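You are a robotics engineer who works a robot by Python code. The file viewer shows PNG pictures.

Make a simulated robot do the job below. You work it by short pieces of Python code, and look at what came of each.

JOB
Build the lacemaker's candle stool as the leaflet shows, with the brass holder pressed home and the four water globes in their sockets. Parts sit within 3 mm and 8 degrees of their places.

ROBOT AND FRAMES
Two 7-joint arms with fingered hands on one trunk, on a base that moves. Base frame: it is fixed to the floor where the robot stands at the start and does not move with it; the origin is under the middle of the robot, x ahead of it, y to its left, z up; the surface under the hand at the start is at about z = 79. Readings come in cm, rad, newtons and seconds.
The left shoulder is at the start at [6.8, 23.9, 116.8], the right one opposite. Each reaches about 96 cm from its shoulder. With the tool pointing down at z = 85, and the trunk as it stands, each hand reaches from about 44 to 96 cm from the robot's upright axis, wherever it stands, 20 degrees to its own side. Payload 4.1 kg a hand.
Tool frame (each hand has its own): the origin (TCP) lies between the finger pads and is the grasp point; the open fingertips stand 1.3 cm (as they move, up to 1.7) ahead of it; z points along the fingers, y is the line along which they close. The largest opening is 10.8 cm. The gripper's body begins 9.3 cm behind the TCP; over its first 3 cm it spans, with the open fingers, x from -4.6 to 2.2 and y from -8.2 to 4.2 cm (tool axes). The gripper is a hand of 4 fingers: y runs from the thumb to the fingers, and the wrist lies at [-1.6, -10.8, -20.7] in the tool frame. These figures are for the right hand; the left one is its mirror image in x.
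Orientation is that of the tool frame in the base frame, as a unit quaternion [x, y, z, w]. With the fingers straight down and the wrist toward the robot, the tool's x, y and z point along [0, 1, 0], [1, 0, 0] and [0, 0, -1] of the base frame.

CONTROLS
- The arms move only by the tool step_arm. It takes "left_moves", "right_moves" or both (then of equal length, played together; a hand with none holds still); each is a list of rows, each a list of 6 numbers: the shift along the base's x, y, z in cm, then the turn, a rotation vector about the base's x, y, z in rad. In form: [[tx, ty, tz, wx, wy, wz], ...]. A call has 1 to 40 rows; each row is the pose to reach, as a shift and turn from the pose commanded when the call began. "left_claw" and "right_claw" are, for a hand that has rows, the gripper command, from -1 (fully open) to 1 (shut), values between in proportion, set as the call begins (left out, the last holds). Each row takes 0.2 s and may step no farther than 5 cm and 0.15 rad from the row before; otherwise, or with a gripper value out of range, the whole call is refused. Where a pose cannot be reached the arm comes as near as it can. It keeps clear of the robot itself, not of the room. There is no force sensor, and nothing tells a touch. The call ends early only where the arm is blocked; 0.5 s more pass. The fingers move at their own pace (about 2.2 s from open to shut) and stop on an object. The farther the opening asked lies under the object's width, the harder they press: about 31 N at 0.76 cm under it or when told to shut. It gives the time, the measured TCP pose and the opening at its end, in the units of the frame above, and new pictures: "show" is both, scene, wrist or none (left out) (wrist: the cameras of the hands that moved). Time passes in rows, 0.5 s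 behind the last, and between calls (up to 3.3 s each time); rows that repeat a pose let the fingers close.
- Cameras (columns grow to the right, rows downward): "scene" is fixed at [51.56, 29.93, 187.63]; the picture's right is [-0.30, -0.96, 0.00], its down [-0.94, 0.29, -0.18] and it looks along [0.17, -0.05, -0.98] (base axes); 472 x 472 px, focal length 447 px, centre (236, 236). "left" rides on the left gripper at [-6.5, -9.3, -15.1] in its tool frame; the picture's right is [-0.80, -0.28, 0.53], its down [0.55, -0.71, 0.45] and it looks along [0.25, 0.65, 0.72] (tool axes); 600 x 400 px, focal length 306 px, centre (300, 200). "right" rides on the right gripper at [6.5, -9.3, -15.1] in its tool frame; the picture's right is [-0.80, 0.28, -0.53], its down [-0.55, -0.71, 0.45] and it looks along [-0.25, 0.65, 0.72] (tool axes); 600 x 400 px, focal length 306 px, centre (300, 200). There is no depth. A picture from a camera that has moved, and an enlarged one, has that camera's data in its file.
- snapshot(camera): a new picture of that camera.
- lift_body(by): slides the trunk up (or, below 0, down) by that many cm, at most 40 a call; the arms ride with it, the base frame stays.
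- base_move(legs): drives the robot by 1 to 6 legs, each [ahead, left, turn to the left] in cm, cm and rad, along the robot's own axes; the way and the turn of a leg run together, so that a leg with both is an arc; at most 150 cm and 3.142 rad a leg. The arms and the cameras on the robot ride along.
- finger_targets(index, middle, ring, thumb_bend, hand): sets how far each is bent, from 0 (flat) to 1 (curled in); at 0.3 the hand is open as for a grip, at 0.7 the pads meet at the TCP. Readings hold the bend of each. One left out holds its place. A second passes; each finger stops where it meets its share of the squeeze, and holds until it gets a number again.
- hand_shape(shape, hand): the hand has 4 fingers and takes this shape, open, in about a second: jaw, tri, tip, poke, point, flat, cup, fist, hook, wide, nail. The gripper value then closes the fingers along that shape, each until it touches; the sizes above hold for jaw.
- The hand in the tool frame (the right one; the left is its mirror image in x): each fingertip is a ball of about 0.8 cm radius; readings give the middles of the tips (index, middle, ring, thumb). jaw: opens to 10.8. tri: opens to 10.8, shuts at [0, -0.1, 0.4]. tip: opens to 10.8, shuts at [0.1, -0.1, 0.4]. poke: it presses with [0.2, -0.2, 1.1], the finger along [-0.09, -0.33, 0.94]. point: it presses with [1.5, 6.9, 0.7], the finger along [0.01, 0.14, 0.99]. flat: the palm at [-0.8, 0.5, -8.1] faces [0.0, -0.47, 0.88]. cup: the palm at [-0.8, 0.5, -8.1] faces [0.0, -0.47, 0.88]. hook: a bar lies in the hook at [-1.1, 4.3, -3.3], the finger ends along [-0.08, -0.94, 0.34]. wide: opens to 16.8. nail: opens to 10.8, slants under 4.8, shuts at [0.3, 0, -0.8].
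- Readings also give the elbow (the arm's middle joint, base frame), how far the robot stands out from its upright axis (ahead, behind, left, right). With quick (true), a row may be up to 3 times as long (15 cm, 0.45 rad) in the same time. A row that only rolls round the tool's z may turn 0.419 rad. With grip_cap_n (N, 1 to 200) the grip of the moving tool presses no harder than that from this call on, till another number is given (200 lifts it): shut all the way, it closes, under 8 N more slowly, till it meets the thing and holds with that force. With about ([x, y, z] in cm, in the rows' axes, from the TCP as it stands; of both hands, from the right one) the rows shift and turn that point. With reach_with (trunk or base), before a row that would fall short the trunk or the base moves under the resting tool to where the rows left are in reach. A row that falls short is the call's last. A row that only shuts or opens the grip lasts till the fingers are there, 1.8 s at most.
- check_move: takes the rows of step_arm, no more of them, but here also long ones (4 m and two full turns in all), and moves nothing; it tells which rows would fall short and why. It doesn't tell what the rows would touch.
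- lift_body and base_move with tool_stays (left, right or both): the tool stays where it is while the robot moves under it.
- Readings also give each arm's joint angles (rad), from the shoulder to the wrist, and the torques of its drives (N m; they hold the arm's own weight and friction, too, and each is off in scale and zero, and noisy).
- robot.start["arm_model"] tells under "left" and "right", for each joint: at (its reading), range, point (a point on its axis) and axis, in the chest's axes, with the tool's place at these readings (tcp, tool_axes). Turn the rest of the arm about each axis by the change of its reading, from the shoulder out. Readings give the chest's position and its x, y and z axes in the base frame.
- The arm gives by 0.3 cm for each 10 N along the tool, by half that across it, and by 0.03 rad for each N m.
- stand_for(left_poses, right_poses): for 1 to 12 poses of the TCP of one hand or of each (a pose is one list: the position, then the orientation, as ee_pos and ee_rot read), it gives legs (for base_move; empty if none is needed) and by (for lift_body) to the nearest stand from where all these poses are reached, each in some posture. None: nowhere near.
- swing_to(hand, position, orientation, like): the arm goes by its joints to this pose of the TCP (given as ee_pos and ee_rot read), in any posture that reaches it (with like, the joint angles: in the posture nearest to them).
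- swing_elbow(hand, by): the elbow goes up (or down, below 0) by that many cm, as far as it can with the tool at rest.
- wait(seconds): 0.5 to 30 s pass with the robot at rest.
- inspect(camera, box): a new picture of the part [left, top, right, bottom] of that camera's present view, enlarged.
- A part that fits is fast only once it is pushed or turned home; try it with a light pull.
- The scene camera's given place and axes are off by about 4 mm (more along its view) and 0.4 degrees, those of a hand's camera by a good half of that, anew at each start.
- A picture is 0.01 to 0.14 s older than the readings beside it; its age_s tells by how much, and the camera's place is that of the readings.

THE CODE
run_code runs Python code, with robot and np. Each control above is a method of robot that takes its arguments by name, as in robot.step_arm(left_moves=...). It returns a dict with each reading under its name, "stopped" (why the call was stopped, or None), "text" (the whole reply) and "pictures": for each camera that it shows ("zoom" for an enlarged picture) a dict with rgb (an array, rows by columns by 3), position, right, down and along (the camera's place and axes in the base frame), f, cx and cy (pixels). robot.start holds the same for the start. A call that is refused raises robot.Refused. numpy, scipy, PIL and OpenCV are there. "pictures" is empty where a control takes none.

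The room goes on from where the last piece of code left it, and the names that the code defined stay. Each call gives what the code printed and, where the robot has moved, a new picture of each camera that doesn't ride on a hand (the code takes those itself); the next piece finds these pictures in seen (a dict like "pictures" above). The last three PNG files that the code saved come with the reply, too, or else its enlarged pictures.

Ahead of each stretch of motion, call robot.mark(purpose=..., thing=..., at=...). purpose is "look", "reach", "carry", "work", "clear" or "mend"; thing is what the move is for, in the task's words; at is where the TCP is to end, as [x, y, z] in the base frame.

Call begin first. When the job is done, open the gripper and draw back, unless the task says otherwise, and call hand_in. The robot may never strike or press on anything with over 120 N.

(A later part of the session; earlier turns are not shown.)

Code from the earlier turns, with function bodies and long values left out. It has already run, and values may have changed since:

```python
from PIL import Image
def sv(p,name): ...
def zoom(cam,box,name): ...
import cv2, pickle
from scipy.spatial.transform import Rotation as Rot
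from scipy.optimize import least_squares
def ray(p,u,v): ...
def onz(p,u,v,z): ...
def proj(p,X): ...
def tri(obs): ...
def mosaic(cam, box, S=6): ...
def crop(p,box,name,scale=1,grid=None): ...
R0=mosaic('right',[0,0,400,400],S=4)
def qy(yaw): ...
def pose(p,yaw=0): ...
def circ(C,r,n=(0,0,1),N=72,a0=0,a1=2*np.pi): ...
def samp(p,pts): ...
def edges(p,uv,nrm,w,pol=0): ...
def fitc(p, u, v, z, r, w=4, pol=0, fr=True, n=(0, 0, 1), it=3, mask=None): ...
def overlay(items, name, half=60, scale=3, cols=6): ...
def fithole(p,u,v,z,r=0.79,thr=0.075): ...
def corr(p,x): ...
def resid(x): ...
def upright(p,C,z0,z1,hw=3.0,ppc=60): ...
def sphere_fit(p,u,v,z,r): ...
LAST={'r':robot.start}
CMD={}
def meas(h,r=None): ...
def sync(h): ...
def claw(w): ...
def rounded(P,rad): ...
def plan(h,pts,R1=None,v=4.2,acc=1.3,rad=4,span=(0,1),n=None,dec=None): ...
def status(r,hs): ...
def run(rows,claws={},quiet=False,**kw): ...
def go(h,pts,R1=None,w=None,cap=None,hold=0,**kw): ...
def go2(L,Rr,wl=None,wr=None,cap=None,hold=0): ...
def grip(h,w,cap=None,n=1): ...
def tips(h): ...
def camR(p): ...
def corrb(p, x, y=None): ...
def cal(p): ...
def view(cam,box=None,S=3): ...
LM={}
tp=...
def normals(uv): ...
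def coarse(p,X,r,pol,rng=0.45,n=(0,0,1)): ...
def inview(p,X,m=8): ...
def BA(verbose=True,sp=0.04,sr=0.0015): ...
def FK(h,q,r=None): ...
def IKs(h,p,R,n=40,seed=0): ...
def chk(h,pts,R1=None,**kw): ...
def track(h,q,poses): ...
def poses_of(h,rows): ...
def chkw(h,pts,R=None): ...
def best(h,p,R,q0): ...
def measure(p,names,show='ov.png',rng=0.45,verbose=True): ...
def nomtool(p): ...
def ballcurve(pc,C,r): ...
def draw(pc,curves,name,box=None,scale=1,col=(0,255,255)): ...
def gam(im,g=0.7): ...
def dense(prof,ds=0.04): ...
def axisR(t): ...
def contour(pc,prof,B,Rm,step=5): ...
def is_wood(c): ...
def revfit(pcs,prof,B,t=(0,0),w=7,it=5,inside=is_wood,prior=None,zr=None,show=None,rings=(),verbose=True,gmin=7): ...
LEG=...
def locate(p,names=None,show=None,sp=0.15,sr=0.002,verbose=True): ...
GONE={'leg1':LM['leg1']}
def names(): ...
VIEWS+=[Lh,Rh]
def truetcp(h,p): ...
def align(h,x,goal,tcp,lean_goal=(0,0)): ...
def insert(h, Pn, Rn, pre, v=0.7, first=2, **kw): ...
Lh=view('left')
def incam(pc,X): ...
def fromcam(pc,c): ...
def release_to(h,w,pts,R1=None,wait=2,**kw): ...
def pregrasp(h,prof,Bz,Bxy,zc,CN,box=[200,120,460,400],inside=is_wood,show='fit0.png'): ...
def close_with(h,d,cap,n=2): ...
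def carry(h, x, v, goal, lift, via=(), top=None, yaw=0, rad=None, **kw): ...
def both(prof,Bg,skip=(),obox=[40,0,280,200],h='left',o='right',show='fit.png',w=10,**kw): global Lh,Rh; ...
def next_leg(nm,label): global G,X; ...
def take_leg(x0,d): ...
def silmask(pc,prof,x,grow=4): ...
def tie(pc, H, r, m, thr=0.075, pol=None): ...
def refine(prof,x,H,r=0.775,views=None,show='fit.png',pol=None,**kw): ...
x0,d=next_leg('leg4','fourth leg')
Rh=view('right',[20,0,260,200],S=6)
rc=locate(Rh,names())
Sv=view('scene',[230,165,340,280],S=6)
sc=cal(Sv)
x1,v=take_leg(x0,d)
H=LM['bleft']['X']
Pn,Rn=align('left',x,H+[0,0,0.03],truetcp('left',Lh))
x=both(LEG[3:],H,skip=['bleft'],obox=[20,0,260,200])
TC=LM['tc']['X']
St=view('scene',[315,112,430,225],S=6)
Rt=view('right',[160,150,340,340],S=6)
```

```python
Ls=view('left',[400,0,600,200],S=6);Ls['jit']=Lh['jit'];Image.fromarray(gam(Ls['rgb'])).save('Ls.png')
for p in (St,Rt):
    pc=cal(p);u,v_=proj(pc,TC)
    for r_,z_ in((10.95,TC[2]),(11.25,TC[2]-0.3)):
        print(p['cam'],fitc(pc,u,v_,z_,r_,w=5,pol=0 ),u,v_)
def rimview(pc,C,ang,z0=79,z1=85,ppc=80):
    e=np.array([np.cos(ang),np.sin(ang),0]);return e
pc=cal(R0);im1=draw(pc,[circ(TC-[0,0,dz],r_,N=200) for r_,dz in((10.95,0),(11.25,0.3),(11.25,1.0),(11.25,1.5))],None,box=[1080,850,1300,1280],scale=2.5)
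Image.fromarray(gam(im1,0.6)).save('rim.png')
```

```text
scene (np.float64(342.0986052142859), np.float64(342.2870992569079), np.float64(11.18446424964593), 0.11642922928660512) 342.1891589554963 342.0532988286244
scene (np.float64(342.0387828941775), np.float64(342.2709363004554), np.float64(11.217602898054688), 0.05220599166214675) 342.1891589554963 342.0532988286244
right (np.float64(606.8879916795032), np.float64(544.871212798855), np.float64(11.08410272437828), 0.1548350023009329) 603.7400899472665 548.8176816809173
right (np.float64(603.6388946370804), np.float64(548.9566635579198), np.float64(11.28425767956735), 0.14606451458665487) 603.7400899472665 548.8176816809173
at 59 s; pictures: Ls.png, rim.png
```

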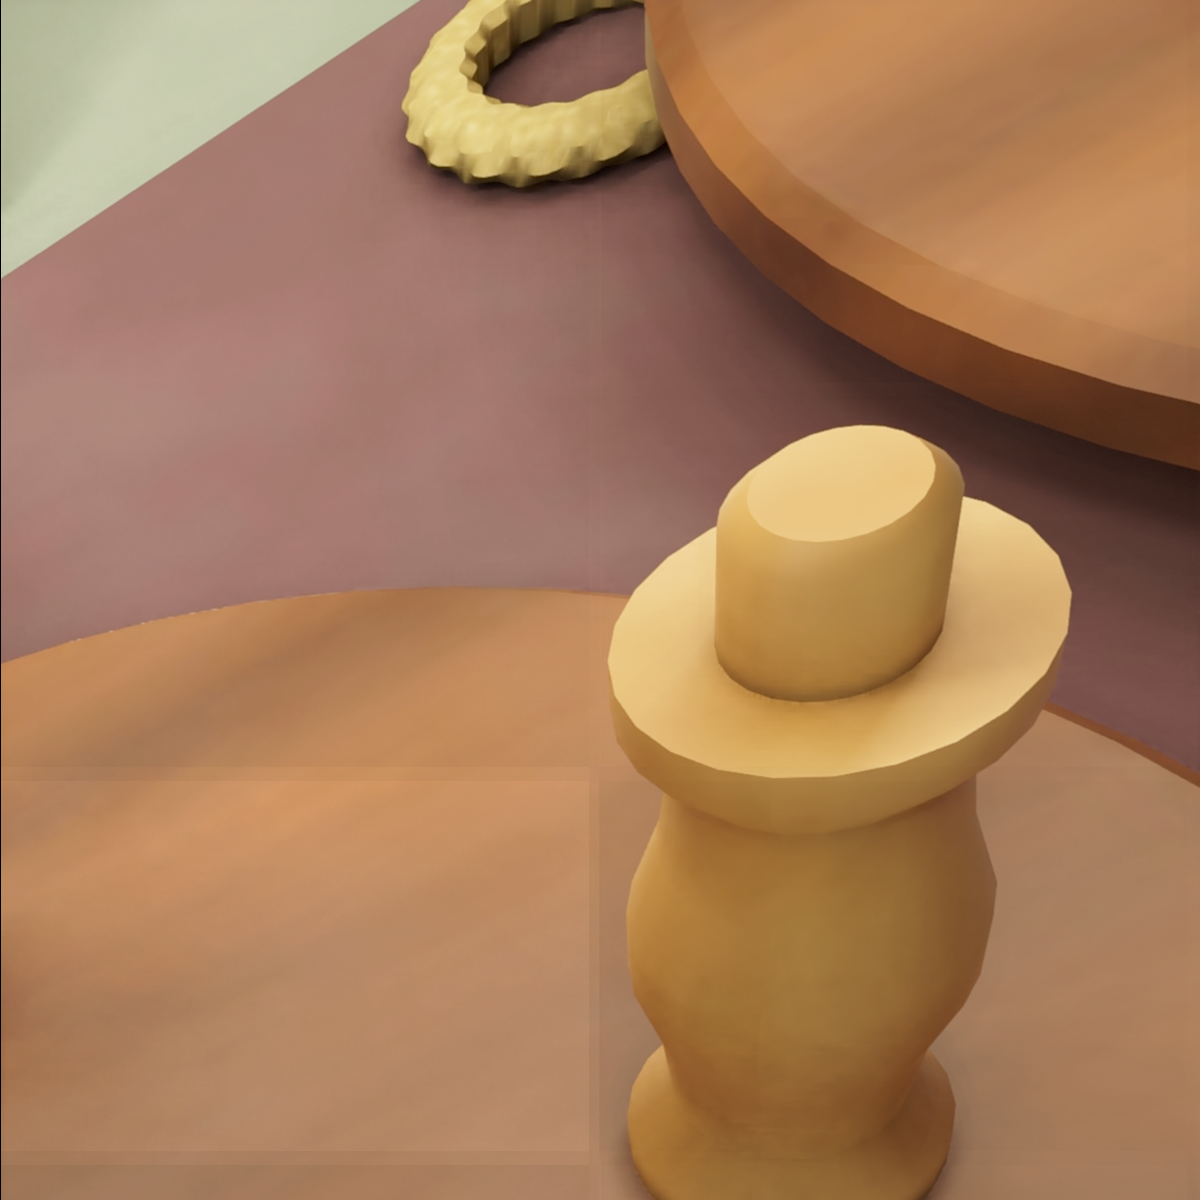

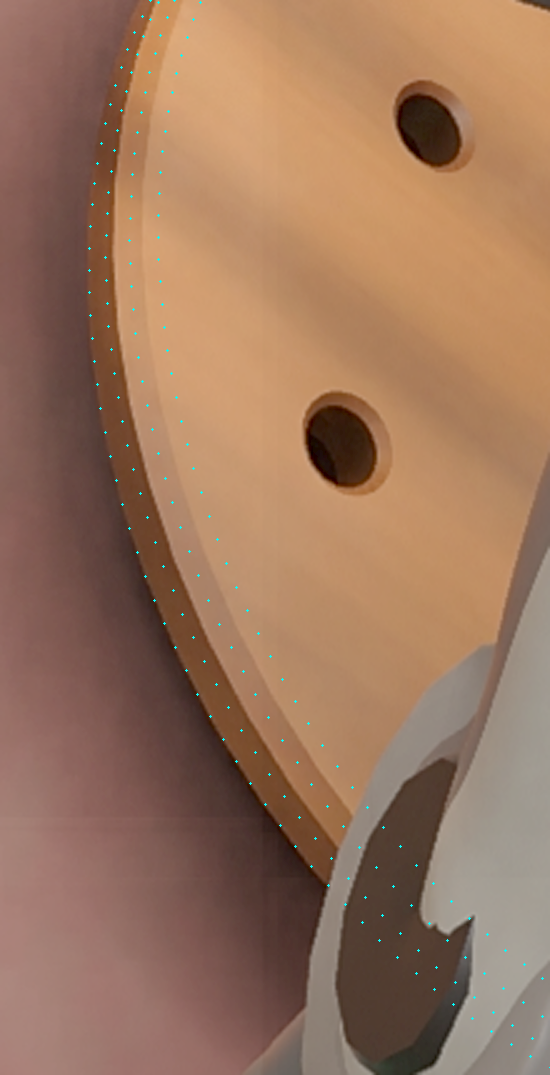

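```python
def radial_profile(p,C,angs,z):
    pc=cal(p);samp(pc,np.zeros((1,2)));rs=np.arange(10.5,13.5,0.01);out=[]
    for a in angs:
        P=np.array([C[0],C[1],z])+rs[:,None]*np.array([np.cos(a),np.sin(a),0]);I=np.log(samp(pc,proj(pc,P))+8)
        g=np.linalg.norm(I[6:]-I[:-6],axis=1);r2=rs[3:-3]
        ks=[k for k in range(3,len(g)-3) if g[k]==g[k-3:k+4].max() and g[k]>0.06]
        d=pc['position']-P[100];t=(d[:2]@np.array([np.cos(a),np.sin(a)]))/d[2]
        print(p['cam'],'ang',round(np.degrees(a)),'tan %.2f'%t,[(round(r2[k],2),round(float(g[k]),2)) for k in ks])
radial_profile(Ls,TC,np.radians([90,100,110]),TC[2])
radial_profile(Rt,TC,np.radians([-30,20,60,90,130,160,180,200]),TC[2])
radial_profile(St,TC,np.radians([-120,-70,-30,100,130,170]),TC[2])
radial_profile(R0,TC,np.radians([100,115,130]),TC[2])
```

```text
left ang 90 tan 0.75 [(np.float64(11.22), 0.32), (np.float64(11.29), 0.09), (np.float64(11.74), 1.33), (np.float64(12.27), 0.77), (np.float64(12.37), 0.08), (np.float64(12.46), 0.15), (np.float64(12.62), 0.21), (np.float64(12.91), 0.07), (np.float64(13.03), 0.08), (np.float64(13.16), 0.09)]
left ang 100 tan 0.87 [(np.float64(11.21), 0.11), (np.float64(11.77), 1.59), (np.float64(12.13), 0.07), (np.float64(12.24), 0.09), (np.float64(12.42), 0.59), (np.float64(12.51), 0.14), (np.float64(12.65), 0.11), (np.float64(12.7), 0.08), (np.float64(12.76), 0.07), (np.float64(12.86), 0.17), (np.float64(13.06), 1.47), (np.float64(13.32), 1.05)]
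left ang 110 tan 0.95 [(np.float64(10.87), 0.13), (np.float64(11.09), 0.06), (np.float64(11.53), 1.72), (np.float64(11.63), 0.08), (np.float64(11.8), 0.06), (np.float64(11.89), 0.07), (np.float64(12.05), 0.09), (np.float64(12.13), 0.09), (np.float64(12.2), 0.08), (np.float64(12.33), 1.04), (np.float64(12.46), 0.17), (np.float64(12.55), 0.09), (np.float64(12.67), 0.11), (np.float64(12.76), 0.1), (np.float64(12.92), 0.15), (np.float64(12.98), 0.17), (np.float64(13.08), 0.14), (np.float64(13.22), 0.13)]
right ang -30 tan -0.85 [(np.float64(11.2), 0.71), (np.float64(12.95), 0.72)]
right ang 20 tan -0.96 [(np.float64(11.16), 0.62), (np.float64(12.84), 0.53)]
right ang 60 tan -0.71 [(np.float64(11.27), 0.16)]
right ang 90 tan -0.39 [(np.float64(11.19), 0.38), (np.float64(11.36), 0.29), (np.float64(11.51), 0.06)]
right ang 130 tan 0.06 [(np.float64(11.2), 0.41), (np.float64(11.51), 0.6), (np.float64(11.66), 0.07), (np.float64(11.88), 0.06)]
right ang 160 tan 0.29 [(np.float64(11.19), 0.85), (np.float64(11.58), 0.67), (np.float64(11.81), 0.76), (np.float64(11.98), 0.1), (np.float64(12.16), 0.12), (np.float64(12.25), 0.11), (np.float64(12.43), 0.07)]
right ang 180 tan 0.35 [(np.float64(10.7), 0.16), (np.float64(11.21), 0.97), (np.float64(11.61), 0.73), (np.float64(11.88), 0.45), (np.float64(12.3), 0.08)]
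right ang 200 tan 0.34 [(np.float64(11.2), 1.39), (np.float64(11.6), 0.82), (np.float64(11.86), 1.44), (np.float64(12.05), 0.38), (np.float64(12.44), 0.07)]
scene ang -120 tan -0.35 [(np.float64(11.19), 0.8), (np.float64(11.35), 0.91)]
scene ang -70 tan -0.57 [(np.float64(11.18), 0.66), (np.float64(11.3), 0.66), (np.float64(11.58), 0.08), (np.float64(11.86), 0.1)]
scene ang -30 tan -0.51 [(np.float64(11.17), 0.34), (np.float64(11.33), 0.14), (np.float64(12.12), 0.67), (np.float64(12.28), 0.18)]
scene ang 100 tan 0.33 [(np.float64(11.2), 0.31), (np.float64(11.61), 0.88), (np.float64(11.85), 0.3), (np.float64(12.81), 0.08)]
scene ang 130 tan 0.35 [(np.float64(11.2), 0.32), (np.float64(11.61), 0.78), (np.float64(11.88), 0.12), (np.float64(12.53), 0.08)]
scene ang 170 tan 0.18 [(np.float64(11.21), 0.49), (np.float64(11.55), 0.29), (np.float64(11.69), 0.23), (np.float64(13.09), 0.06), (np.float64(13.42), 0.1)]
right ang 100 tan 0.45 [(np.float64(11.22), 0.19), (np.float64(11.65), 0.73), (np.float64(11.96), 0.17), (np.float64(12.21), 0.07), (np.float64(12.32), 0.06), (np.float64(12.81), 0.08)]
right ang 115 tan 0.60 [(np.float64(11.21), 0.09), (np.float64(11.72), 1.07), (np.float64(11.82), 0.09), (np.float64(12.12), 0.18), (np.float64(12.82), 0.09)]
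right ang 130 tan 0.69 [(np.float64(11.22), 0.09), (np.float64(11.75), 1.06), (np.float64(11.94), 0.06), (np.float64(12.26), 0.25), (np.float64(12.48), 0.1), (np.float64(12.7), 0.08), (np.float64(13.2), 0.09)]
at 59 s; pictures: none, as the robot has not moved
```

```python
BC=LM['bc']['X']
GL=TC*[1,1,0]+[1.46,10.6,82.62];GR=TC*[1,1,0]+[1.46,-10.6,82.62]
def chk2(Lp,Rp):
    a={}
    for h,pts in(('left',Lp),('right',Rp)):
        p0,R0_=CMD[h];a[h+'_moves']=[list(map(float,np.array(p[:3])-p0))+list(map(float,(qy(np.radians(p[3]) if len(p)>3 else 0)*R0_.inv()).as_rotvec())) for p in pts]
    return robot.check_move(**a)['text']
dv=(BC-TC)*[1,1,0];u=np.array([0,0,1.]);ey=np.array([0,1.,0])
p=CMD['left'][0]
print(chk2([[p[0],p[1],96],GL+0.8*ey+13*u,GL+0.8*ey,GL-0.5*ey,GL-0.5*ey+10.5*u,GL-0.5*ey+10.5*u+dv,GL-0.5*ey+7.2*u+dv],
           [[65,-20,102,20],GR-0.8*ey+13*u,GR-0.8*ey,GR+0.5*ey,GR+0.5*ey+10.5*u,GR+0.5*ey+10.5*u+dv,GR+0.5*ey+7.2*u+dv]))
print(GL,GR,dv)
```

```text
every row is in reach
left fingertips at the last pose, as now bent (base frame): [[71.2, 20.6, 89.4], [71.7, 22.5, 89.4], [69.8, 24.3, 96.9], [68.4, 21.7, 89.5]]
right fingertips at the last pose, as now bent (base frame): [[76.4, 2.3, 89.5], [76.5, 0.4, 89.4], [76.5, -1.4, 89.8], [64.2, 0.7, 89.6]]
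[76.625 -2.571 82.62 ] [ 76.625 -23.771  82.62 ] [-6.278 24.678 -0.   ]
at 59 s; pictures: scene
```

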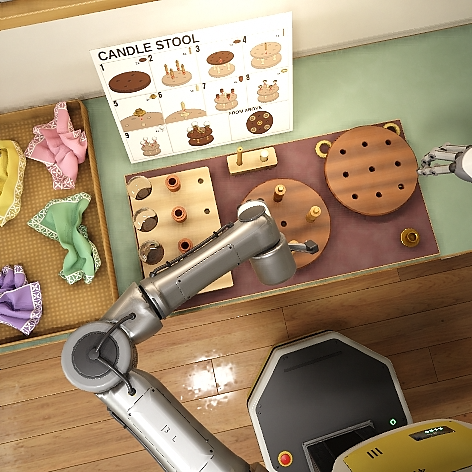

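```python
robot.mark(purpose='reach',thing='top disc, with both hands',at=list(map(float,GL)))
p=CMD['left'][0];HL=GL+0.75*ey+2.6*u;HR=GR-0.75*ey+2.6*u
a=plan('left',[[p[0],p[1],96],[HL[0],HL[1],96],HL],qy(0),rad=3.2,span=(0.25,0.7),dec=0.8);a=[[0.]*6]*2+a
b=plan('right',[[HR[0]-1,HR[1],97],HR],qy(0),rad=9,n=len(a),span=(0,0.7),dec=0.8)
print(robot.check_move(left_moves=a,right_moves=b)['text'].split('\n')[0])
r=run({'left':a,'right':b},{'left':-1.,'right':-1.},grip_cap_n=30)
print(tips('left').tolist(),tips('right').tolist())
LM['Pleft']=dict(X=LM['bleft']['X']+[0,0,8.31],kind='leg')
Lh=view('left');Rh=view('right');lc=locate(Lh,names());rc=locate(Rh,names())
Sv=view('scene',[230,112,440,280],S=6);measure(Sv,names(),None);sv(Sv,'Sv.png')
Image.fromarray(gam(Lh['rgb'],0.8)).save('Lh.png');Image.fromarray(gam(Rh['rgb'],0.8)).save('Rh.png')
```

```text
every row is in reach
t=63.0 left pos [76.57 -1.73 85.32] err [-0.06  0.09  0.1 ] rot err [ 0.001 -0.001 -0.   ] gap 10.51 elbow [ 57.  31. 115.] stopped None
t=63.0 right pos [ 76.63 -24.4   85.26] err [0.   0.12 0.04] rot err [0.001 0.004 0.   ] gap 10.74 elbow [ 41. -47. 116.] stopped None
[[-1.09, 6.04, 0.44], [0.87, 6.13, 0.33], [2.67, -0.74, -6.04], [0.75, -6.07, 0.21]] [[1.01, 6.16, 0.4], [-1.02, 6.23, 0.41], [-2.74, 6.12, -0.01], [-0.74, -6.08, 0.16]]
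left tc(-0.01,0.01) tfar(-0.02,0.02) tleft(-0.01,0.01) tFL(-0.01,0.01) tNL(-0.01,0.01) | rejected ['tFR', 'Pfar']
  jit [ 0.   -0.01 -0.   -0.06 -0.04  0.01] rms px 0.12
right tc(-0.07,0.05) tfar(-0.05,0.06) tright(-0.07,0.04) tFL(-0.05,0.08) tFR(-0.05,0.04) tNR(-0.07,0.05) | rejected []
  jit [ 0.08 -0.05 -0.03 -0.03  0.09 -0.04] rms px 0.14
scene tfar(-0.00,-0.00) tright(0.00,-0.01) tFR(0.01,-0.01) Pfar(0.01,0.02) Pnear(0.01,0.03) | rejected ['bc', 'tc', 'tnear', 'tleft', 'tFL', 'tNR', 'tNL', 'Pright', 'Pleft']
at 63 s; pictures: scene, Sv.png, Lh.png, Rh.png
```

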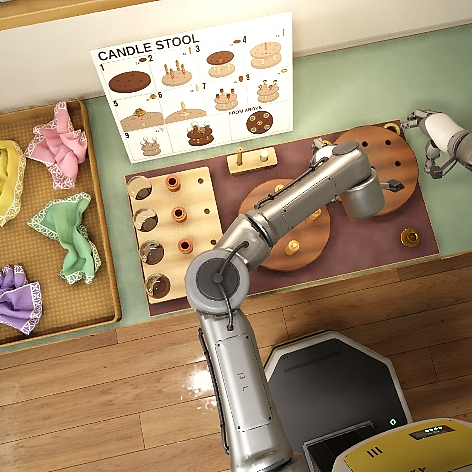

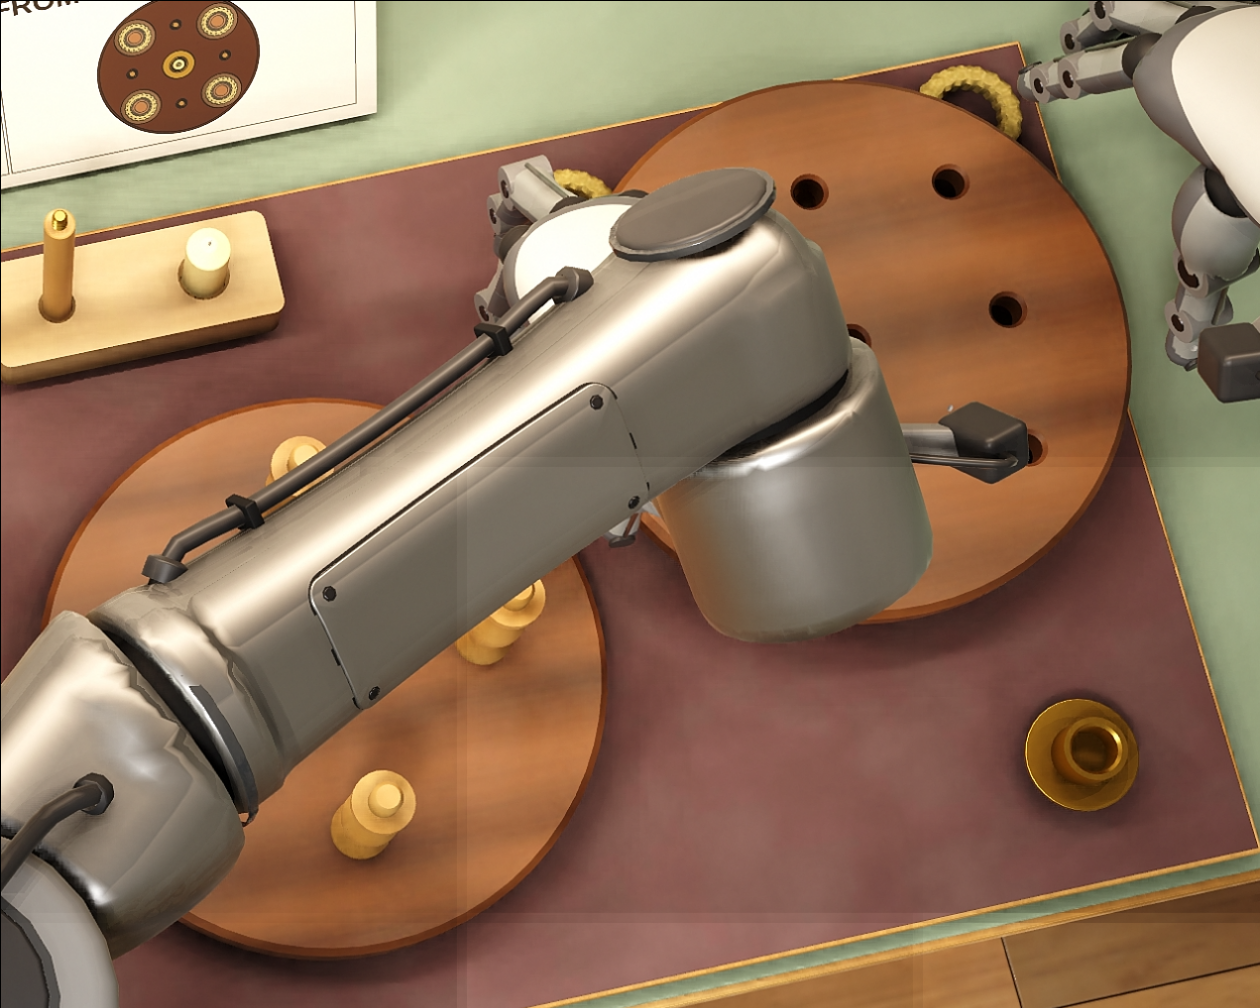

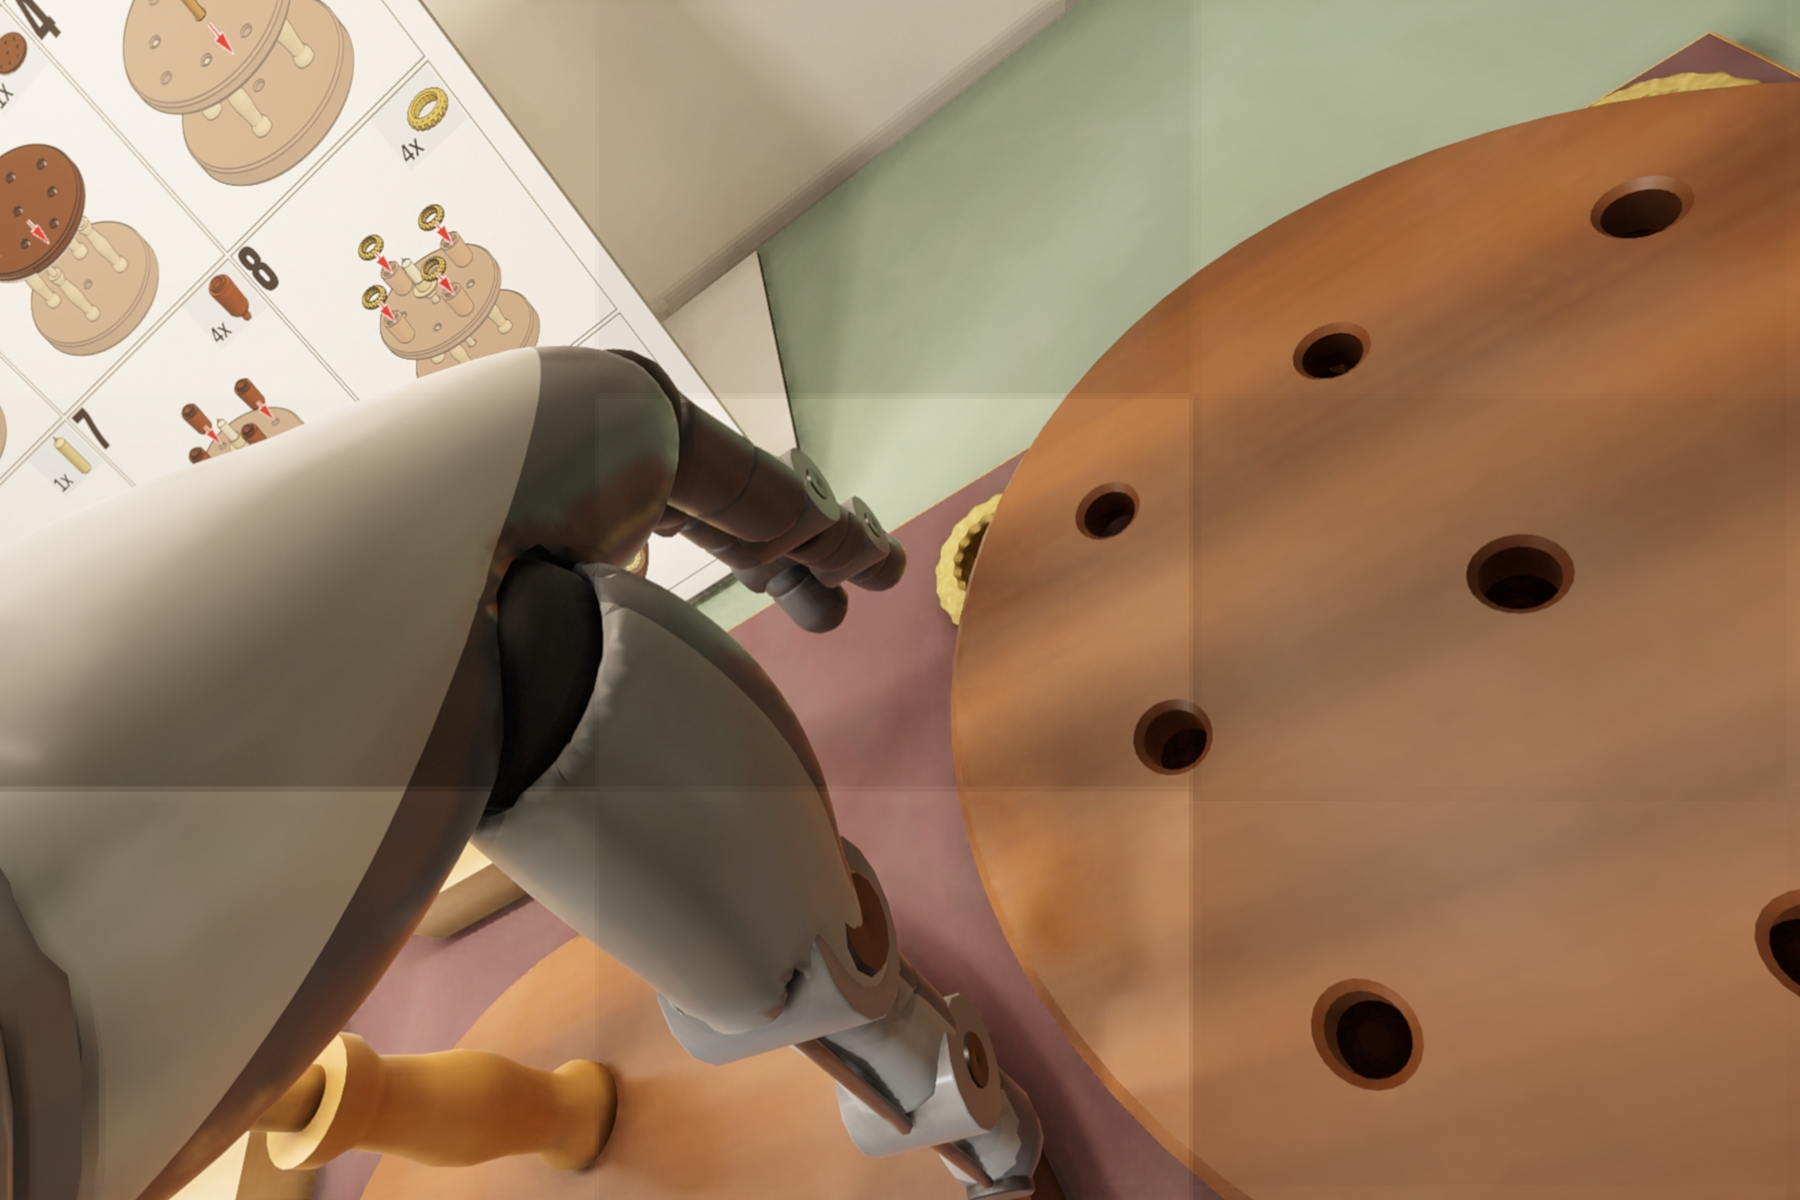

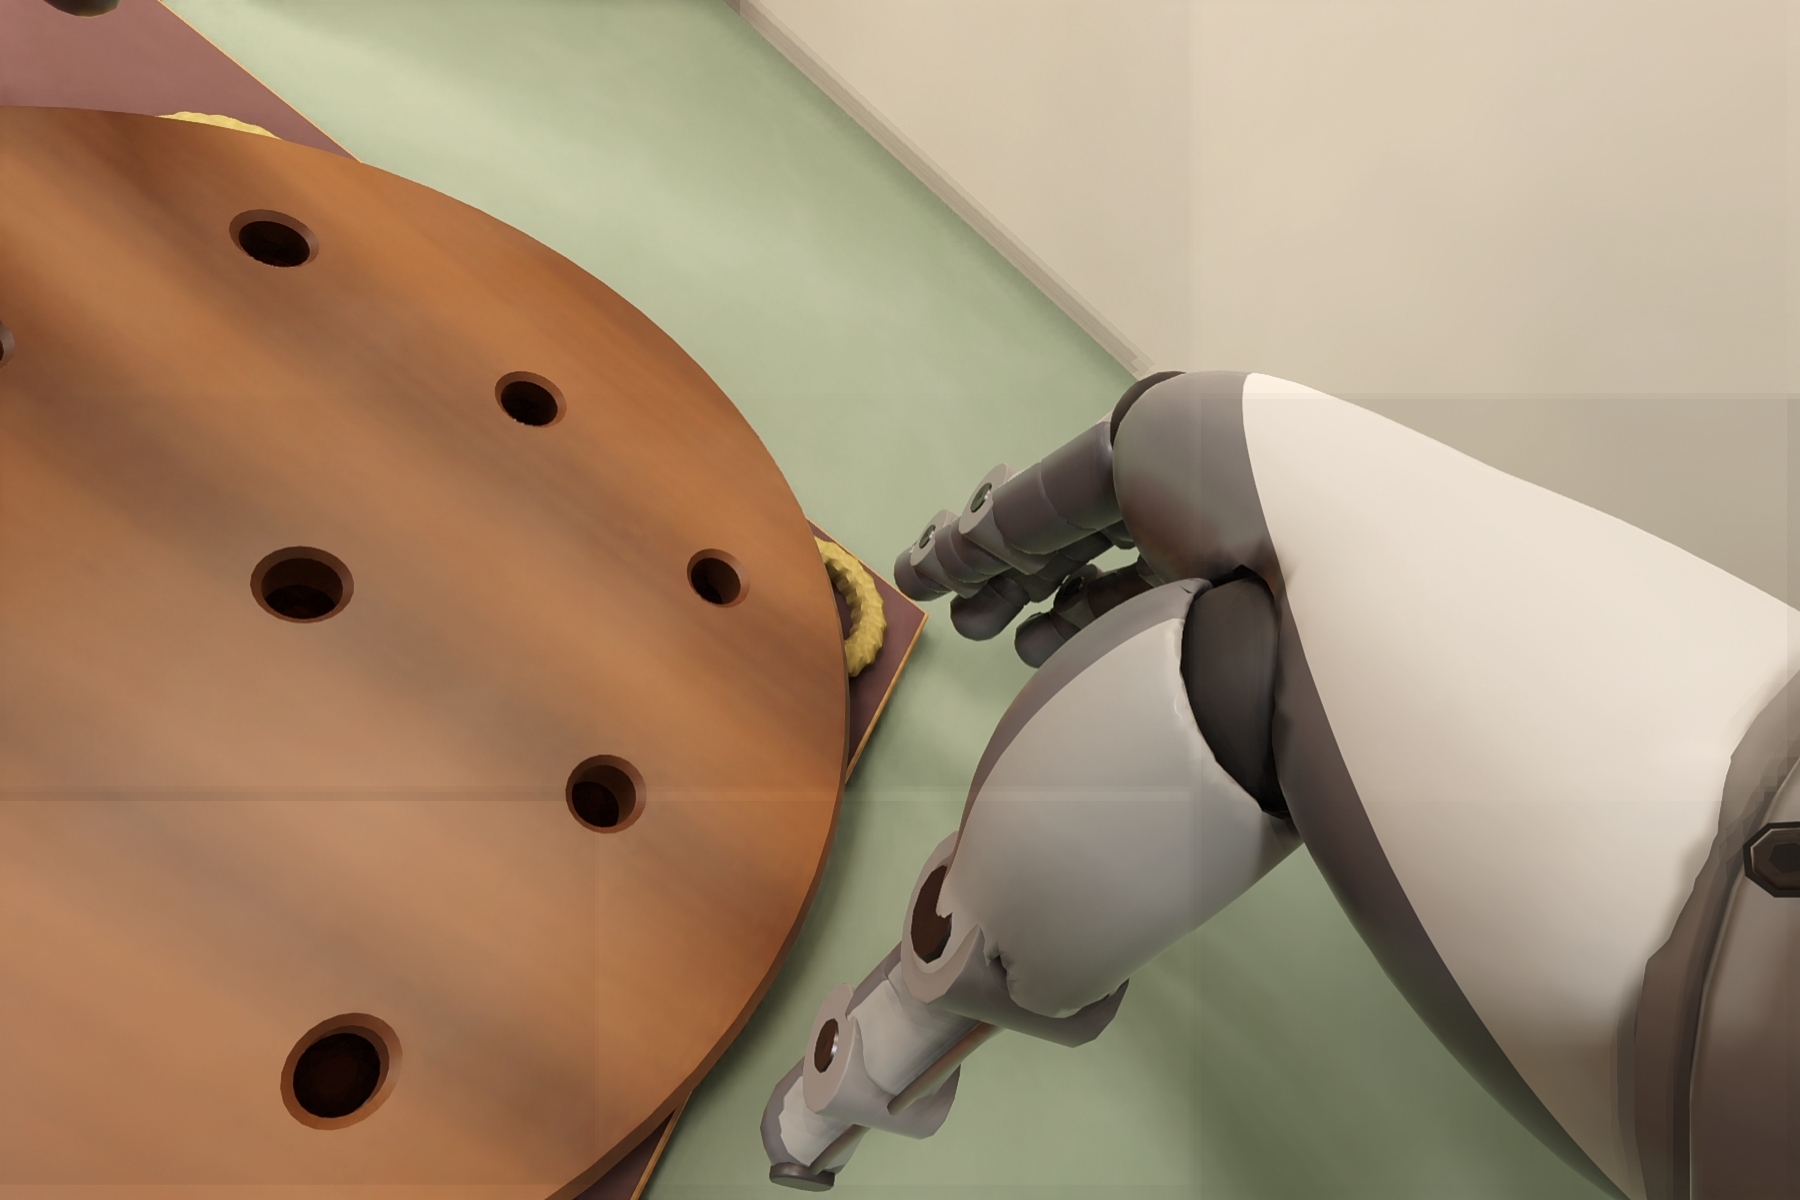

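```python
VIEWS+=[Lh,Rh]
def tipsw(h,v=None):
    P,R=meas(h);return (P+(v['jit'][:3] if v is not None and 'jit' in v else 0))+R.apply(tips(h))
for h,v_ in(('left',Lh),('right',Rh)):
    T=tipsw(h,v_)[[0,3]];print(h,np.round(T,2).tolist(),np.round(np.linalg.norm(T[:,:2]-TC[:2],axis=1),2))
def jac(h,q):
    a,b,_=FK(h,q);J=np.zeros((6,7))
    for j in range(7):
        d=np.zeros(7);d[j]=1e-5;a2,b2,_=FK(h,q+d);J[:,j]=np.r_[(a2-a)/100,(b2*b.inv()).as_rotvec()]/1e-5
    return J
def force(h,r0,r1):
    J=jac(h,np.array(r1[h+'_joint angles']));dt=np.array(r1[h+'_joint torques'])-np.array(r0[h+'_joint torques'])
    return np.linalg.lstsq(J[:3].T,dt,rcond=None)[0]
r0=go2(dict(pts=[GL+0.5*ey+[0.05,-0.05,-0.05]],v=1.2),dict(pts=[GR-0.5*ey+[-0.05,-0.05,0]],v=1.2))
t0={h:tips(h) for h in('left','right')}
robot.mark(purpose='reach',thing='top disc, with both hands',at=list(map(float,GL-0.35*ey)))
r1=go2(dict(pts=[CMD['left'][0]-0.85*ey],v=0.3),dict(pts=[CMD['right'][0]+0.85*ey],v=0.3))
for h in('left','right'): print(h,'tip give',np.round(tips(h)-t0[h],2).tolist(),'F',force(h,r0,r1))
Lh=view('left');Rh=view('right');lc=locate(Lh,names());rc=locate(Rh,names())
for h,v_ in(('left',Lh),('right',Rh)):
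    T=tipsw(h,v_)[[0,3]];print(h,np.round(T,2).tolist(),np.round(np.linalg.norm(T[:,:2]-TC[:2],axis=1),2))
Image.fromarray(gam(np.hstack([Lh['rgb'][350:,650:1350],Rh['rgb'][350:,450:1150]]),0.7)).save('g.png')
```

```text
left [[82.62, -2.83, 84.89], [70.51, -0.99, 85.1]] [12.75 13.05]
right [[82.86, -23.44, 84.81], [70.63, -25.19, 85.1]] [12.83 12.85]
t=64.1 left pos [76.76 -2.17 82.56] err [ 0.08 -0.05 -0.01] rot err [ 0.001  0.001 -0.   ] gap 10.51 elbow [ 57.  30. 113.] stopped None
t=64.1 right pos [ 76.56 -24.33  82.7 ] err [-0.02 -0.01  0.08] rot err [0.    0.006 0.   ] gap 10.74 elbow [ 41. -46. 115.] stopped None
t=65.4 left pos [76.68 -2.54 82.66] err [0.   0.43 0.09] rot err [ 0.004  0.001 -0.006] gap 10.74 elbow [ 56.  30. 113.] stopped None
t=65.4 right pos [ 76.57 -23.79  82.69] err [-0.01 -0.32  0.07] rot err [0.    0.003 0.006] gap 10.77 elbow [ 42. -46. 115.] stopped None
left tip give [[0.22, 0.1, -0.1], [0.0, 0.0, 0.0], [0.0, 0.0, 0.0], [0.02, -0.3, -0.12]] F [ 1.375 -8.989 -2.881]
right tip give [[-0.32, 0.01, 0.05], [0.0, 0.0, 0.0], [0.0, 0.0, 0.0], [0.05, -0.2, -0.14]] F [ 1.991  8.976 -3.049]
left tc(-0.01,0.02) tfar(-0.02,0.05) tleft(-0.03,-0.00) tFL(-0.04,0.02) tNL(-0.01,-0.02) | rejected ['tFR', 'Pfar']
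  jit [ 0.02 -0.01  0.05 -0.01  0.03 -0.21] rms px 0.13
right tc(0.01,-0.06) tfar(0.02,-0.02) tright(0.05,-0.06) tFL(-0.02,-0.02) tNR(0.04,-0.08) | rejected ['tFR']
  jit [-0.07  0.05  0.    0.02  0.05 -0.29] rms px 0.11
left [[82.83, -3.45, 82.36], [70.33, -1.74, 82.63]] [12.38 12.41]
right [[82.67, -23.02, 82.22], [70.23, -24.47, 82.69]] [12.38 12.33]
at 65 s; pictures: scene, g.png
```

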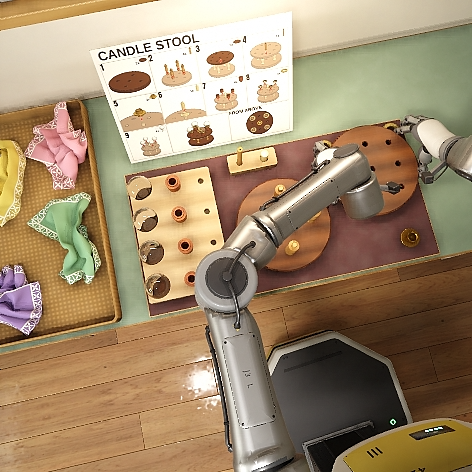

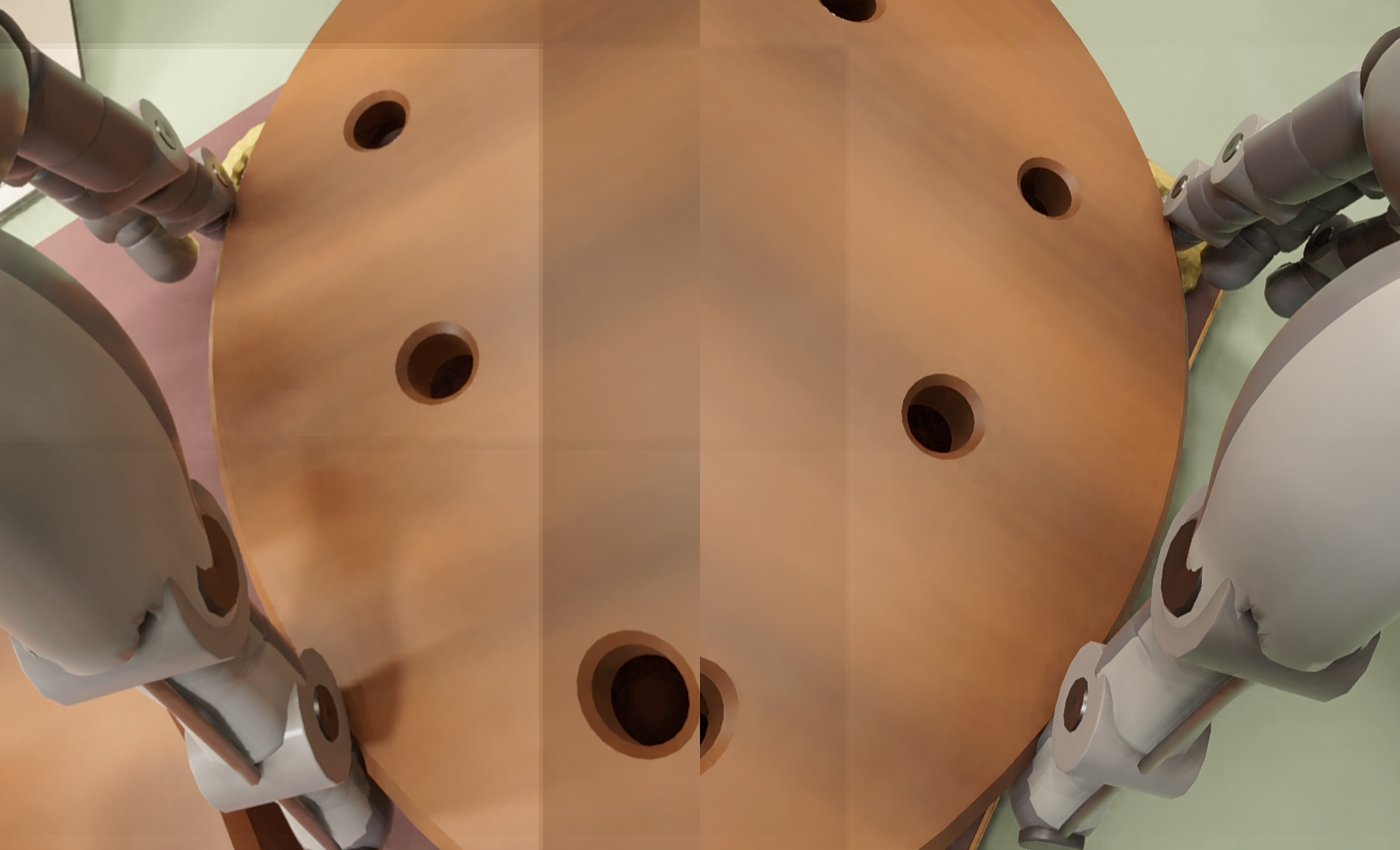

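```python
TP={k:LM[k]['X']-TC for k in tp};TC0=TC.copy()
for k in tp: GONE[k]=1
robot.mark(purpose='carry',thing='top disc onto the four legs',at=list(map(float,GL+dv+7.25*u)))
LhA,RhA=Lh,Rh
r2=go2(dict(pts=[CMD['left'][0]+2.5*u-0.1*ey],v=0.8,acc=0.3),dict(pts=[CMD['right'][0]+2.5*u+0.1*ey],v=0.8,acc=0.3))
for h in('left','right'): print(h,'tip give',np.round(tips(h)-t0[h],2)[[0,3]].tolist(),'F',force(h,r0,r2))
def discfit(views,C,rv=np.zeros(3),rng=0.6):
    obs=[]
    for k in tp: LM[k]['X']=C+Rot.from_rotvec(rv).apply(TP[k])
    for v in views:
        keep=v.get('obs');o=measure(v,list(tp),None,rng=rng);v['dobs']=o;v['obs']=keep or {}
        if o: obs.append((cal(v),np.array([TP[k] for k in o]),np.array(list(o.values()))))
    f=lambda y:np.r_[np.concatenate([((proj(pc,y[:3]+Rot.from_rotvec(y[3:]).apply(M))-uv)/0.4).ravel() for pc,M,uv in obs]),(y[:3]-C)/2,(y[3:]-rv)/0.05]
    res=least_squares(f,np.r_[C,rv],loss='soft_l1');y=res.x
    for k in tp: LM[k]['X']=y[:3]+Rot.from_rotvec(y[3:]).apply(TP[k])
    print('disc',np.round(y[:3],2),'rot deg',np.round(np.degrees(y[3:]),2),'rms px %.2f'%(0.4*np.sqrt(np.mean(res.fun[:-6]**2))));return y
Lh=view('left');Rh=view('right')
print(TC0);y=discfit([Lh],TC0+2.4*u);y=discfit([Rh],TC0+2.4*u)
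Image.fromarray(gam(np.hstack([Lh['rgb'][350:,650:1350],Rh['rgb'][350:,450:1150]]),0.7)).save('g.png')
```

```text
t=66.9 left pos [76.79 -3.02 85.16] err [0.11 0.05 0.09] rot err [-0.001 -0.001  0.001] gap 10.5 elbow [ 57.  30. 115.] stopped None
t=66.9 right pos [ 76.48 -23.36  85.14] err [-0.1   0.01  0.02] rot err [0.003 0.003 0.001] gap 10.77 elbow [ 42. -46. 116.] stopped None
left tip give [[0.22, -0.43, 0.01], [-0.03, -0.05, -0.06]] F [ 1.433 -0.855 -0.94 ]
right tip give [[-0.17, -0.25, 0.03], [0.04, 0.01, 0.03]] F [ 2.161  0.796 -1.468]
[ 75.165 -13.171  83.296]
left  | rejected ['tc', 'tfar', 'tleft', 'tFL', 'tFR', 'tNL']
Traceback (most recent call last):
  File "code47", line 19, in <module>
    print(TC0);y=discfit([Lh],TC0+2.4*u);y=discfit([Rh],TC0+2.4*u)
                 ~~~~~~~^^^^^^^^^^^^^^^^
  File "code47", line 15, in discfit
    res=least_squares(f,np.r_[C,rv],loss='soft_l1');y=res.x
  File "code47", line 14, in <lambda>
    f=lambda y:np.r_[np.concatenate([((proj(pc,y[:3]+Rot.from_rotvec(y[3:]).apply(M))-uv)/0.4).ravel() for pc,M,uv in obs]),(y[:3]-C)/2,(y[3:]-rv)/0.05]
                     ~~~~~~~~~~~~~~^^^^^^^^^^^^^^^^^^^^^^^^^^^^^^^^^^^^^^^^^^^^^^^^^^^^^^^^^^^^^^^^^^^^^^^^^^^^^^^^^^^^^^^^
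ValueError: need at least one array to concatenate
at 67 s; pictures: scene, 805_zoom.png, 806_zoom.png, 807_zoom.png
```

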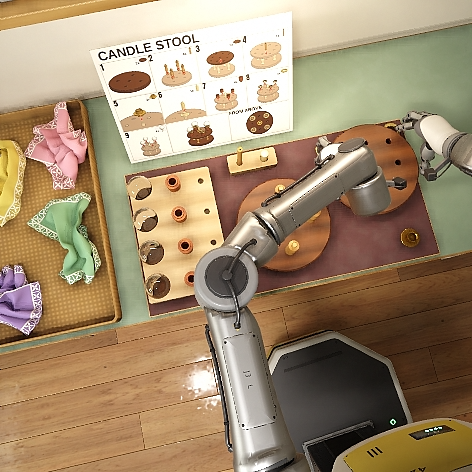

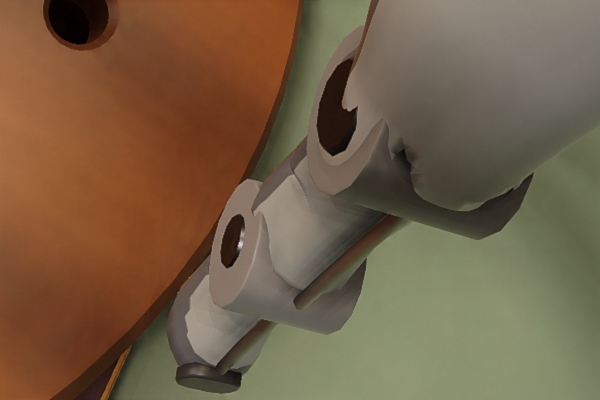

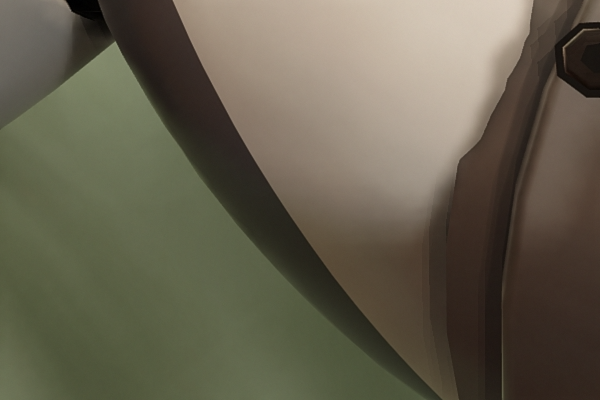

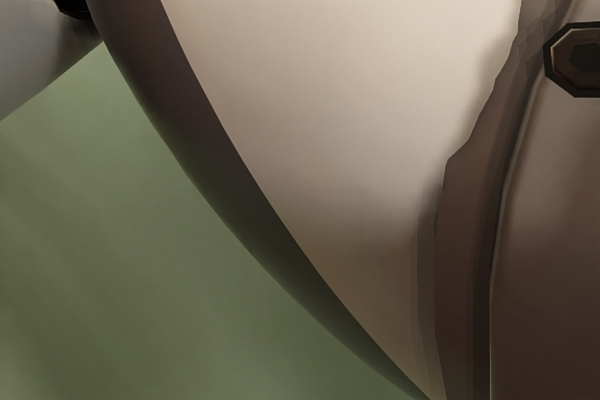

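```python
y=discfit([Lh,Rh],TC0)
Sv=view('scene',[315,112,440,225],S=6);y=discfit([Sv],TC0)
print(tips('left').tolist(),tips('right').tolist(),LAST['r']['left_bend'],LAST['r']['right_bend'])
for h in('left','right'):
    T=tipsw(h)[[0,3]];print(h,np.round(T,2).tolist(),np.round(np.linalg.norm(T[:,:2]-y[:2],axis=1),2))
Image.fromarray(gam(np.hstack([Lh['rgb'][350:,650:1350],Rh['rgb'][350:,450:1150]]),0.7)).save('g.png')
Image.fromarray(cv2.resize(gam(Sv['rgb'],0.8),None,fx=1.8,fy=1.8,interpolation=cv2.INTER_CUBIC)).save('Sv.png')
```

```text
left tc(0.21,-0.23) tfar(0.21,-0.21) tleft(0.21,-0.21) tFL(0.22,-0.22) tNL(0.21,-0.22) | rejected ['tFR']
right tc(0.15,-0.13) tfar(0.13,-0.13) tright(0.15,-0.11) tFL(0.14,-0.15) tFR(0.13,-0.12) tNR(0.17,-0.11) | rejected []
disc [ 75.39 -13.34  83.17] rot deg [-0.05 -0.88 -0.23] rms px 2.16
scene tright(0.26,-0.17) tFR(0.26,-0.18) | rejected ['tc', 'tfar', 'tnear', 'tleft', 'tFL', 'tNR', 'tNL']
disc [ 75.43 -13.33  83.33] rot deg [-0.01  0.01 -0.1 ] rms px 0.00
[[-0.87, 5.61, 0.45], [0.87, 6.13, 0.33], [2.67, -0.74, -6.04], [0.72, -6.12, 0.15]] [[0.84, 5.91, 0.43], [-1.02, 6.23, 0.41], [-2.74, 6.12, -0.01], [-0.7, -6.07, 0.19]] [0.32, 0.3, 0.95, 0.32] [0.31, 0.3, 0.3, 0.26]
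left [[82.4, -3.88, 84.72], [70.67, -2.31, 85.0]] [11.74 12.  ]
right [[82.39, -22.51, 84.7], [70.41, -24.07, 84.97]] [11.52 11.86]
at 67 s; pictures: g.png, Sv.png
```

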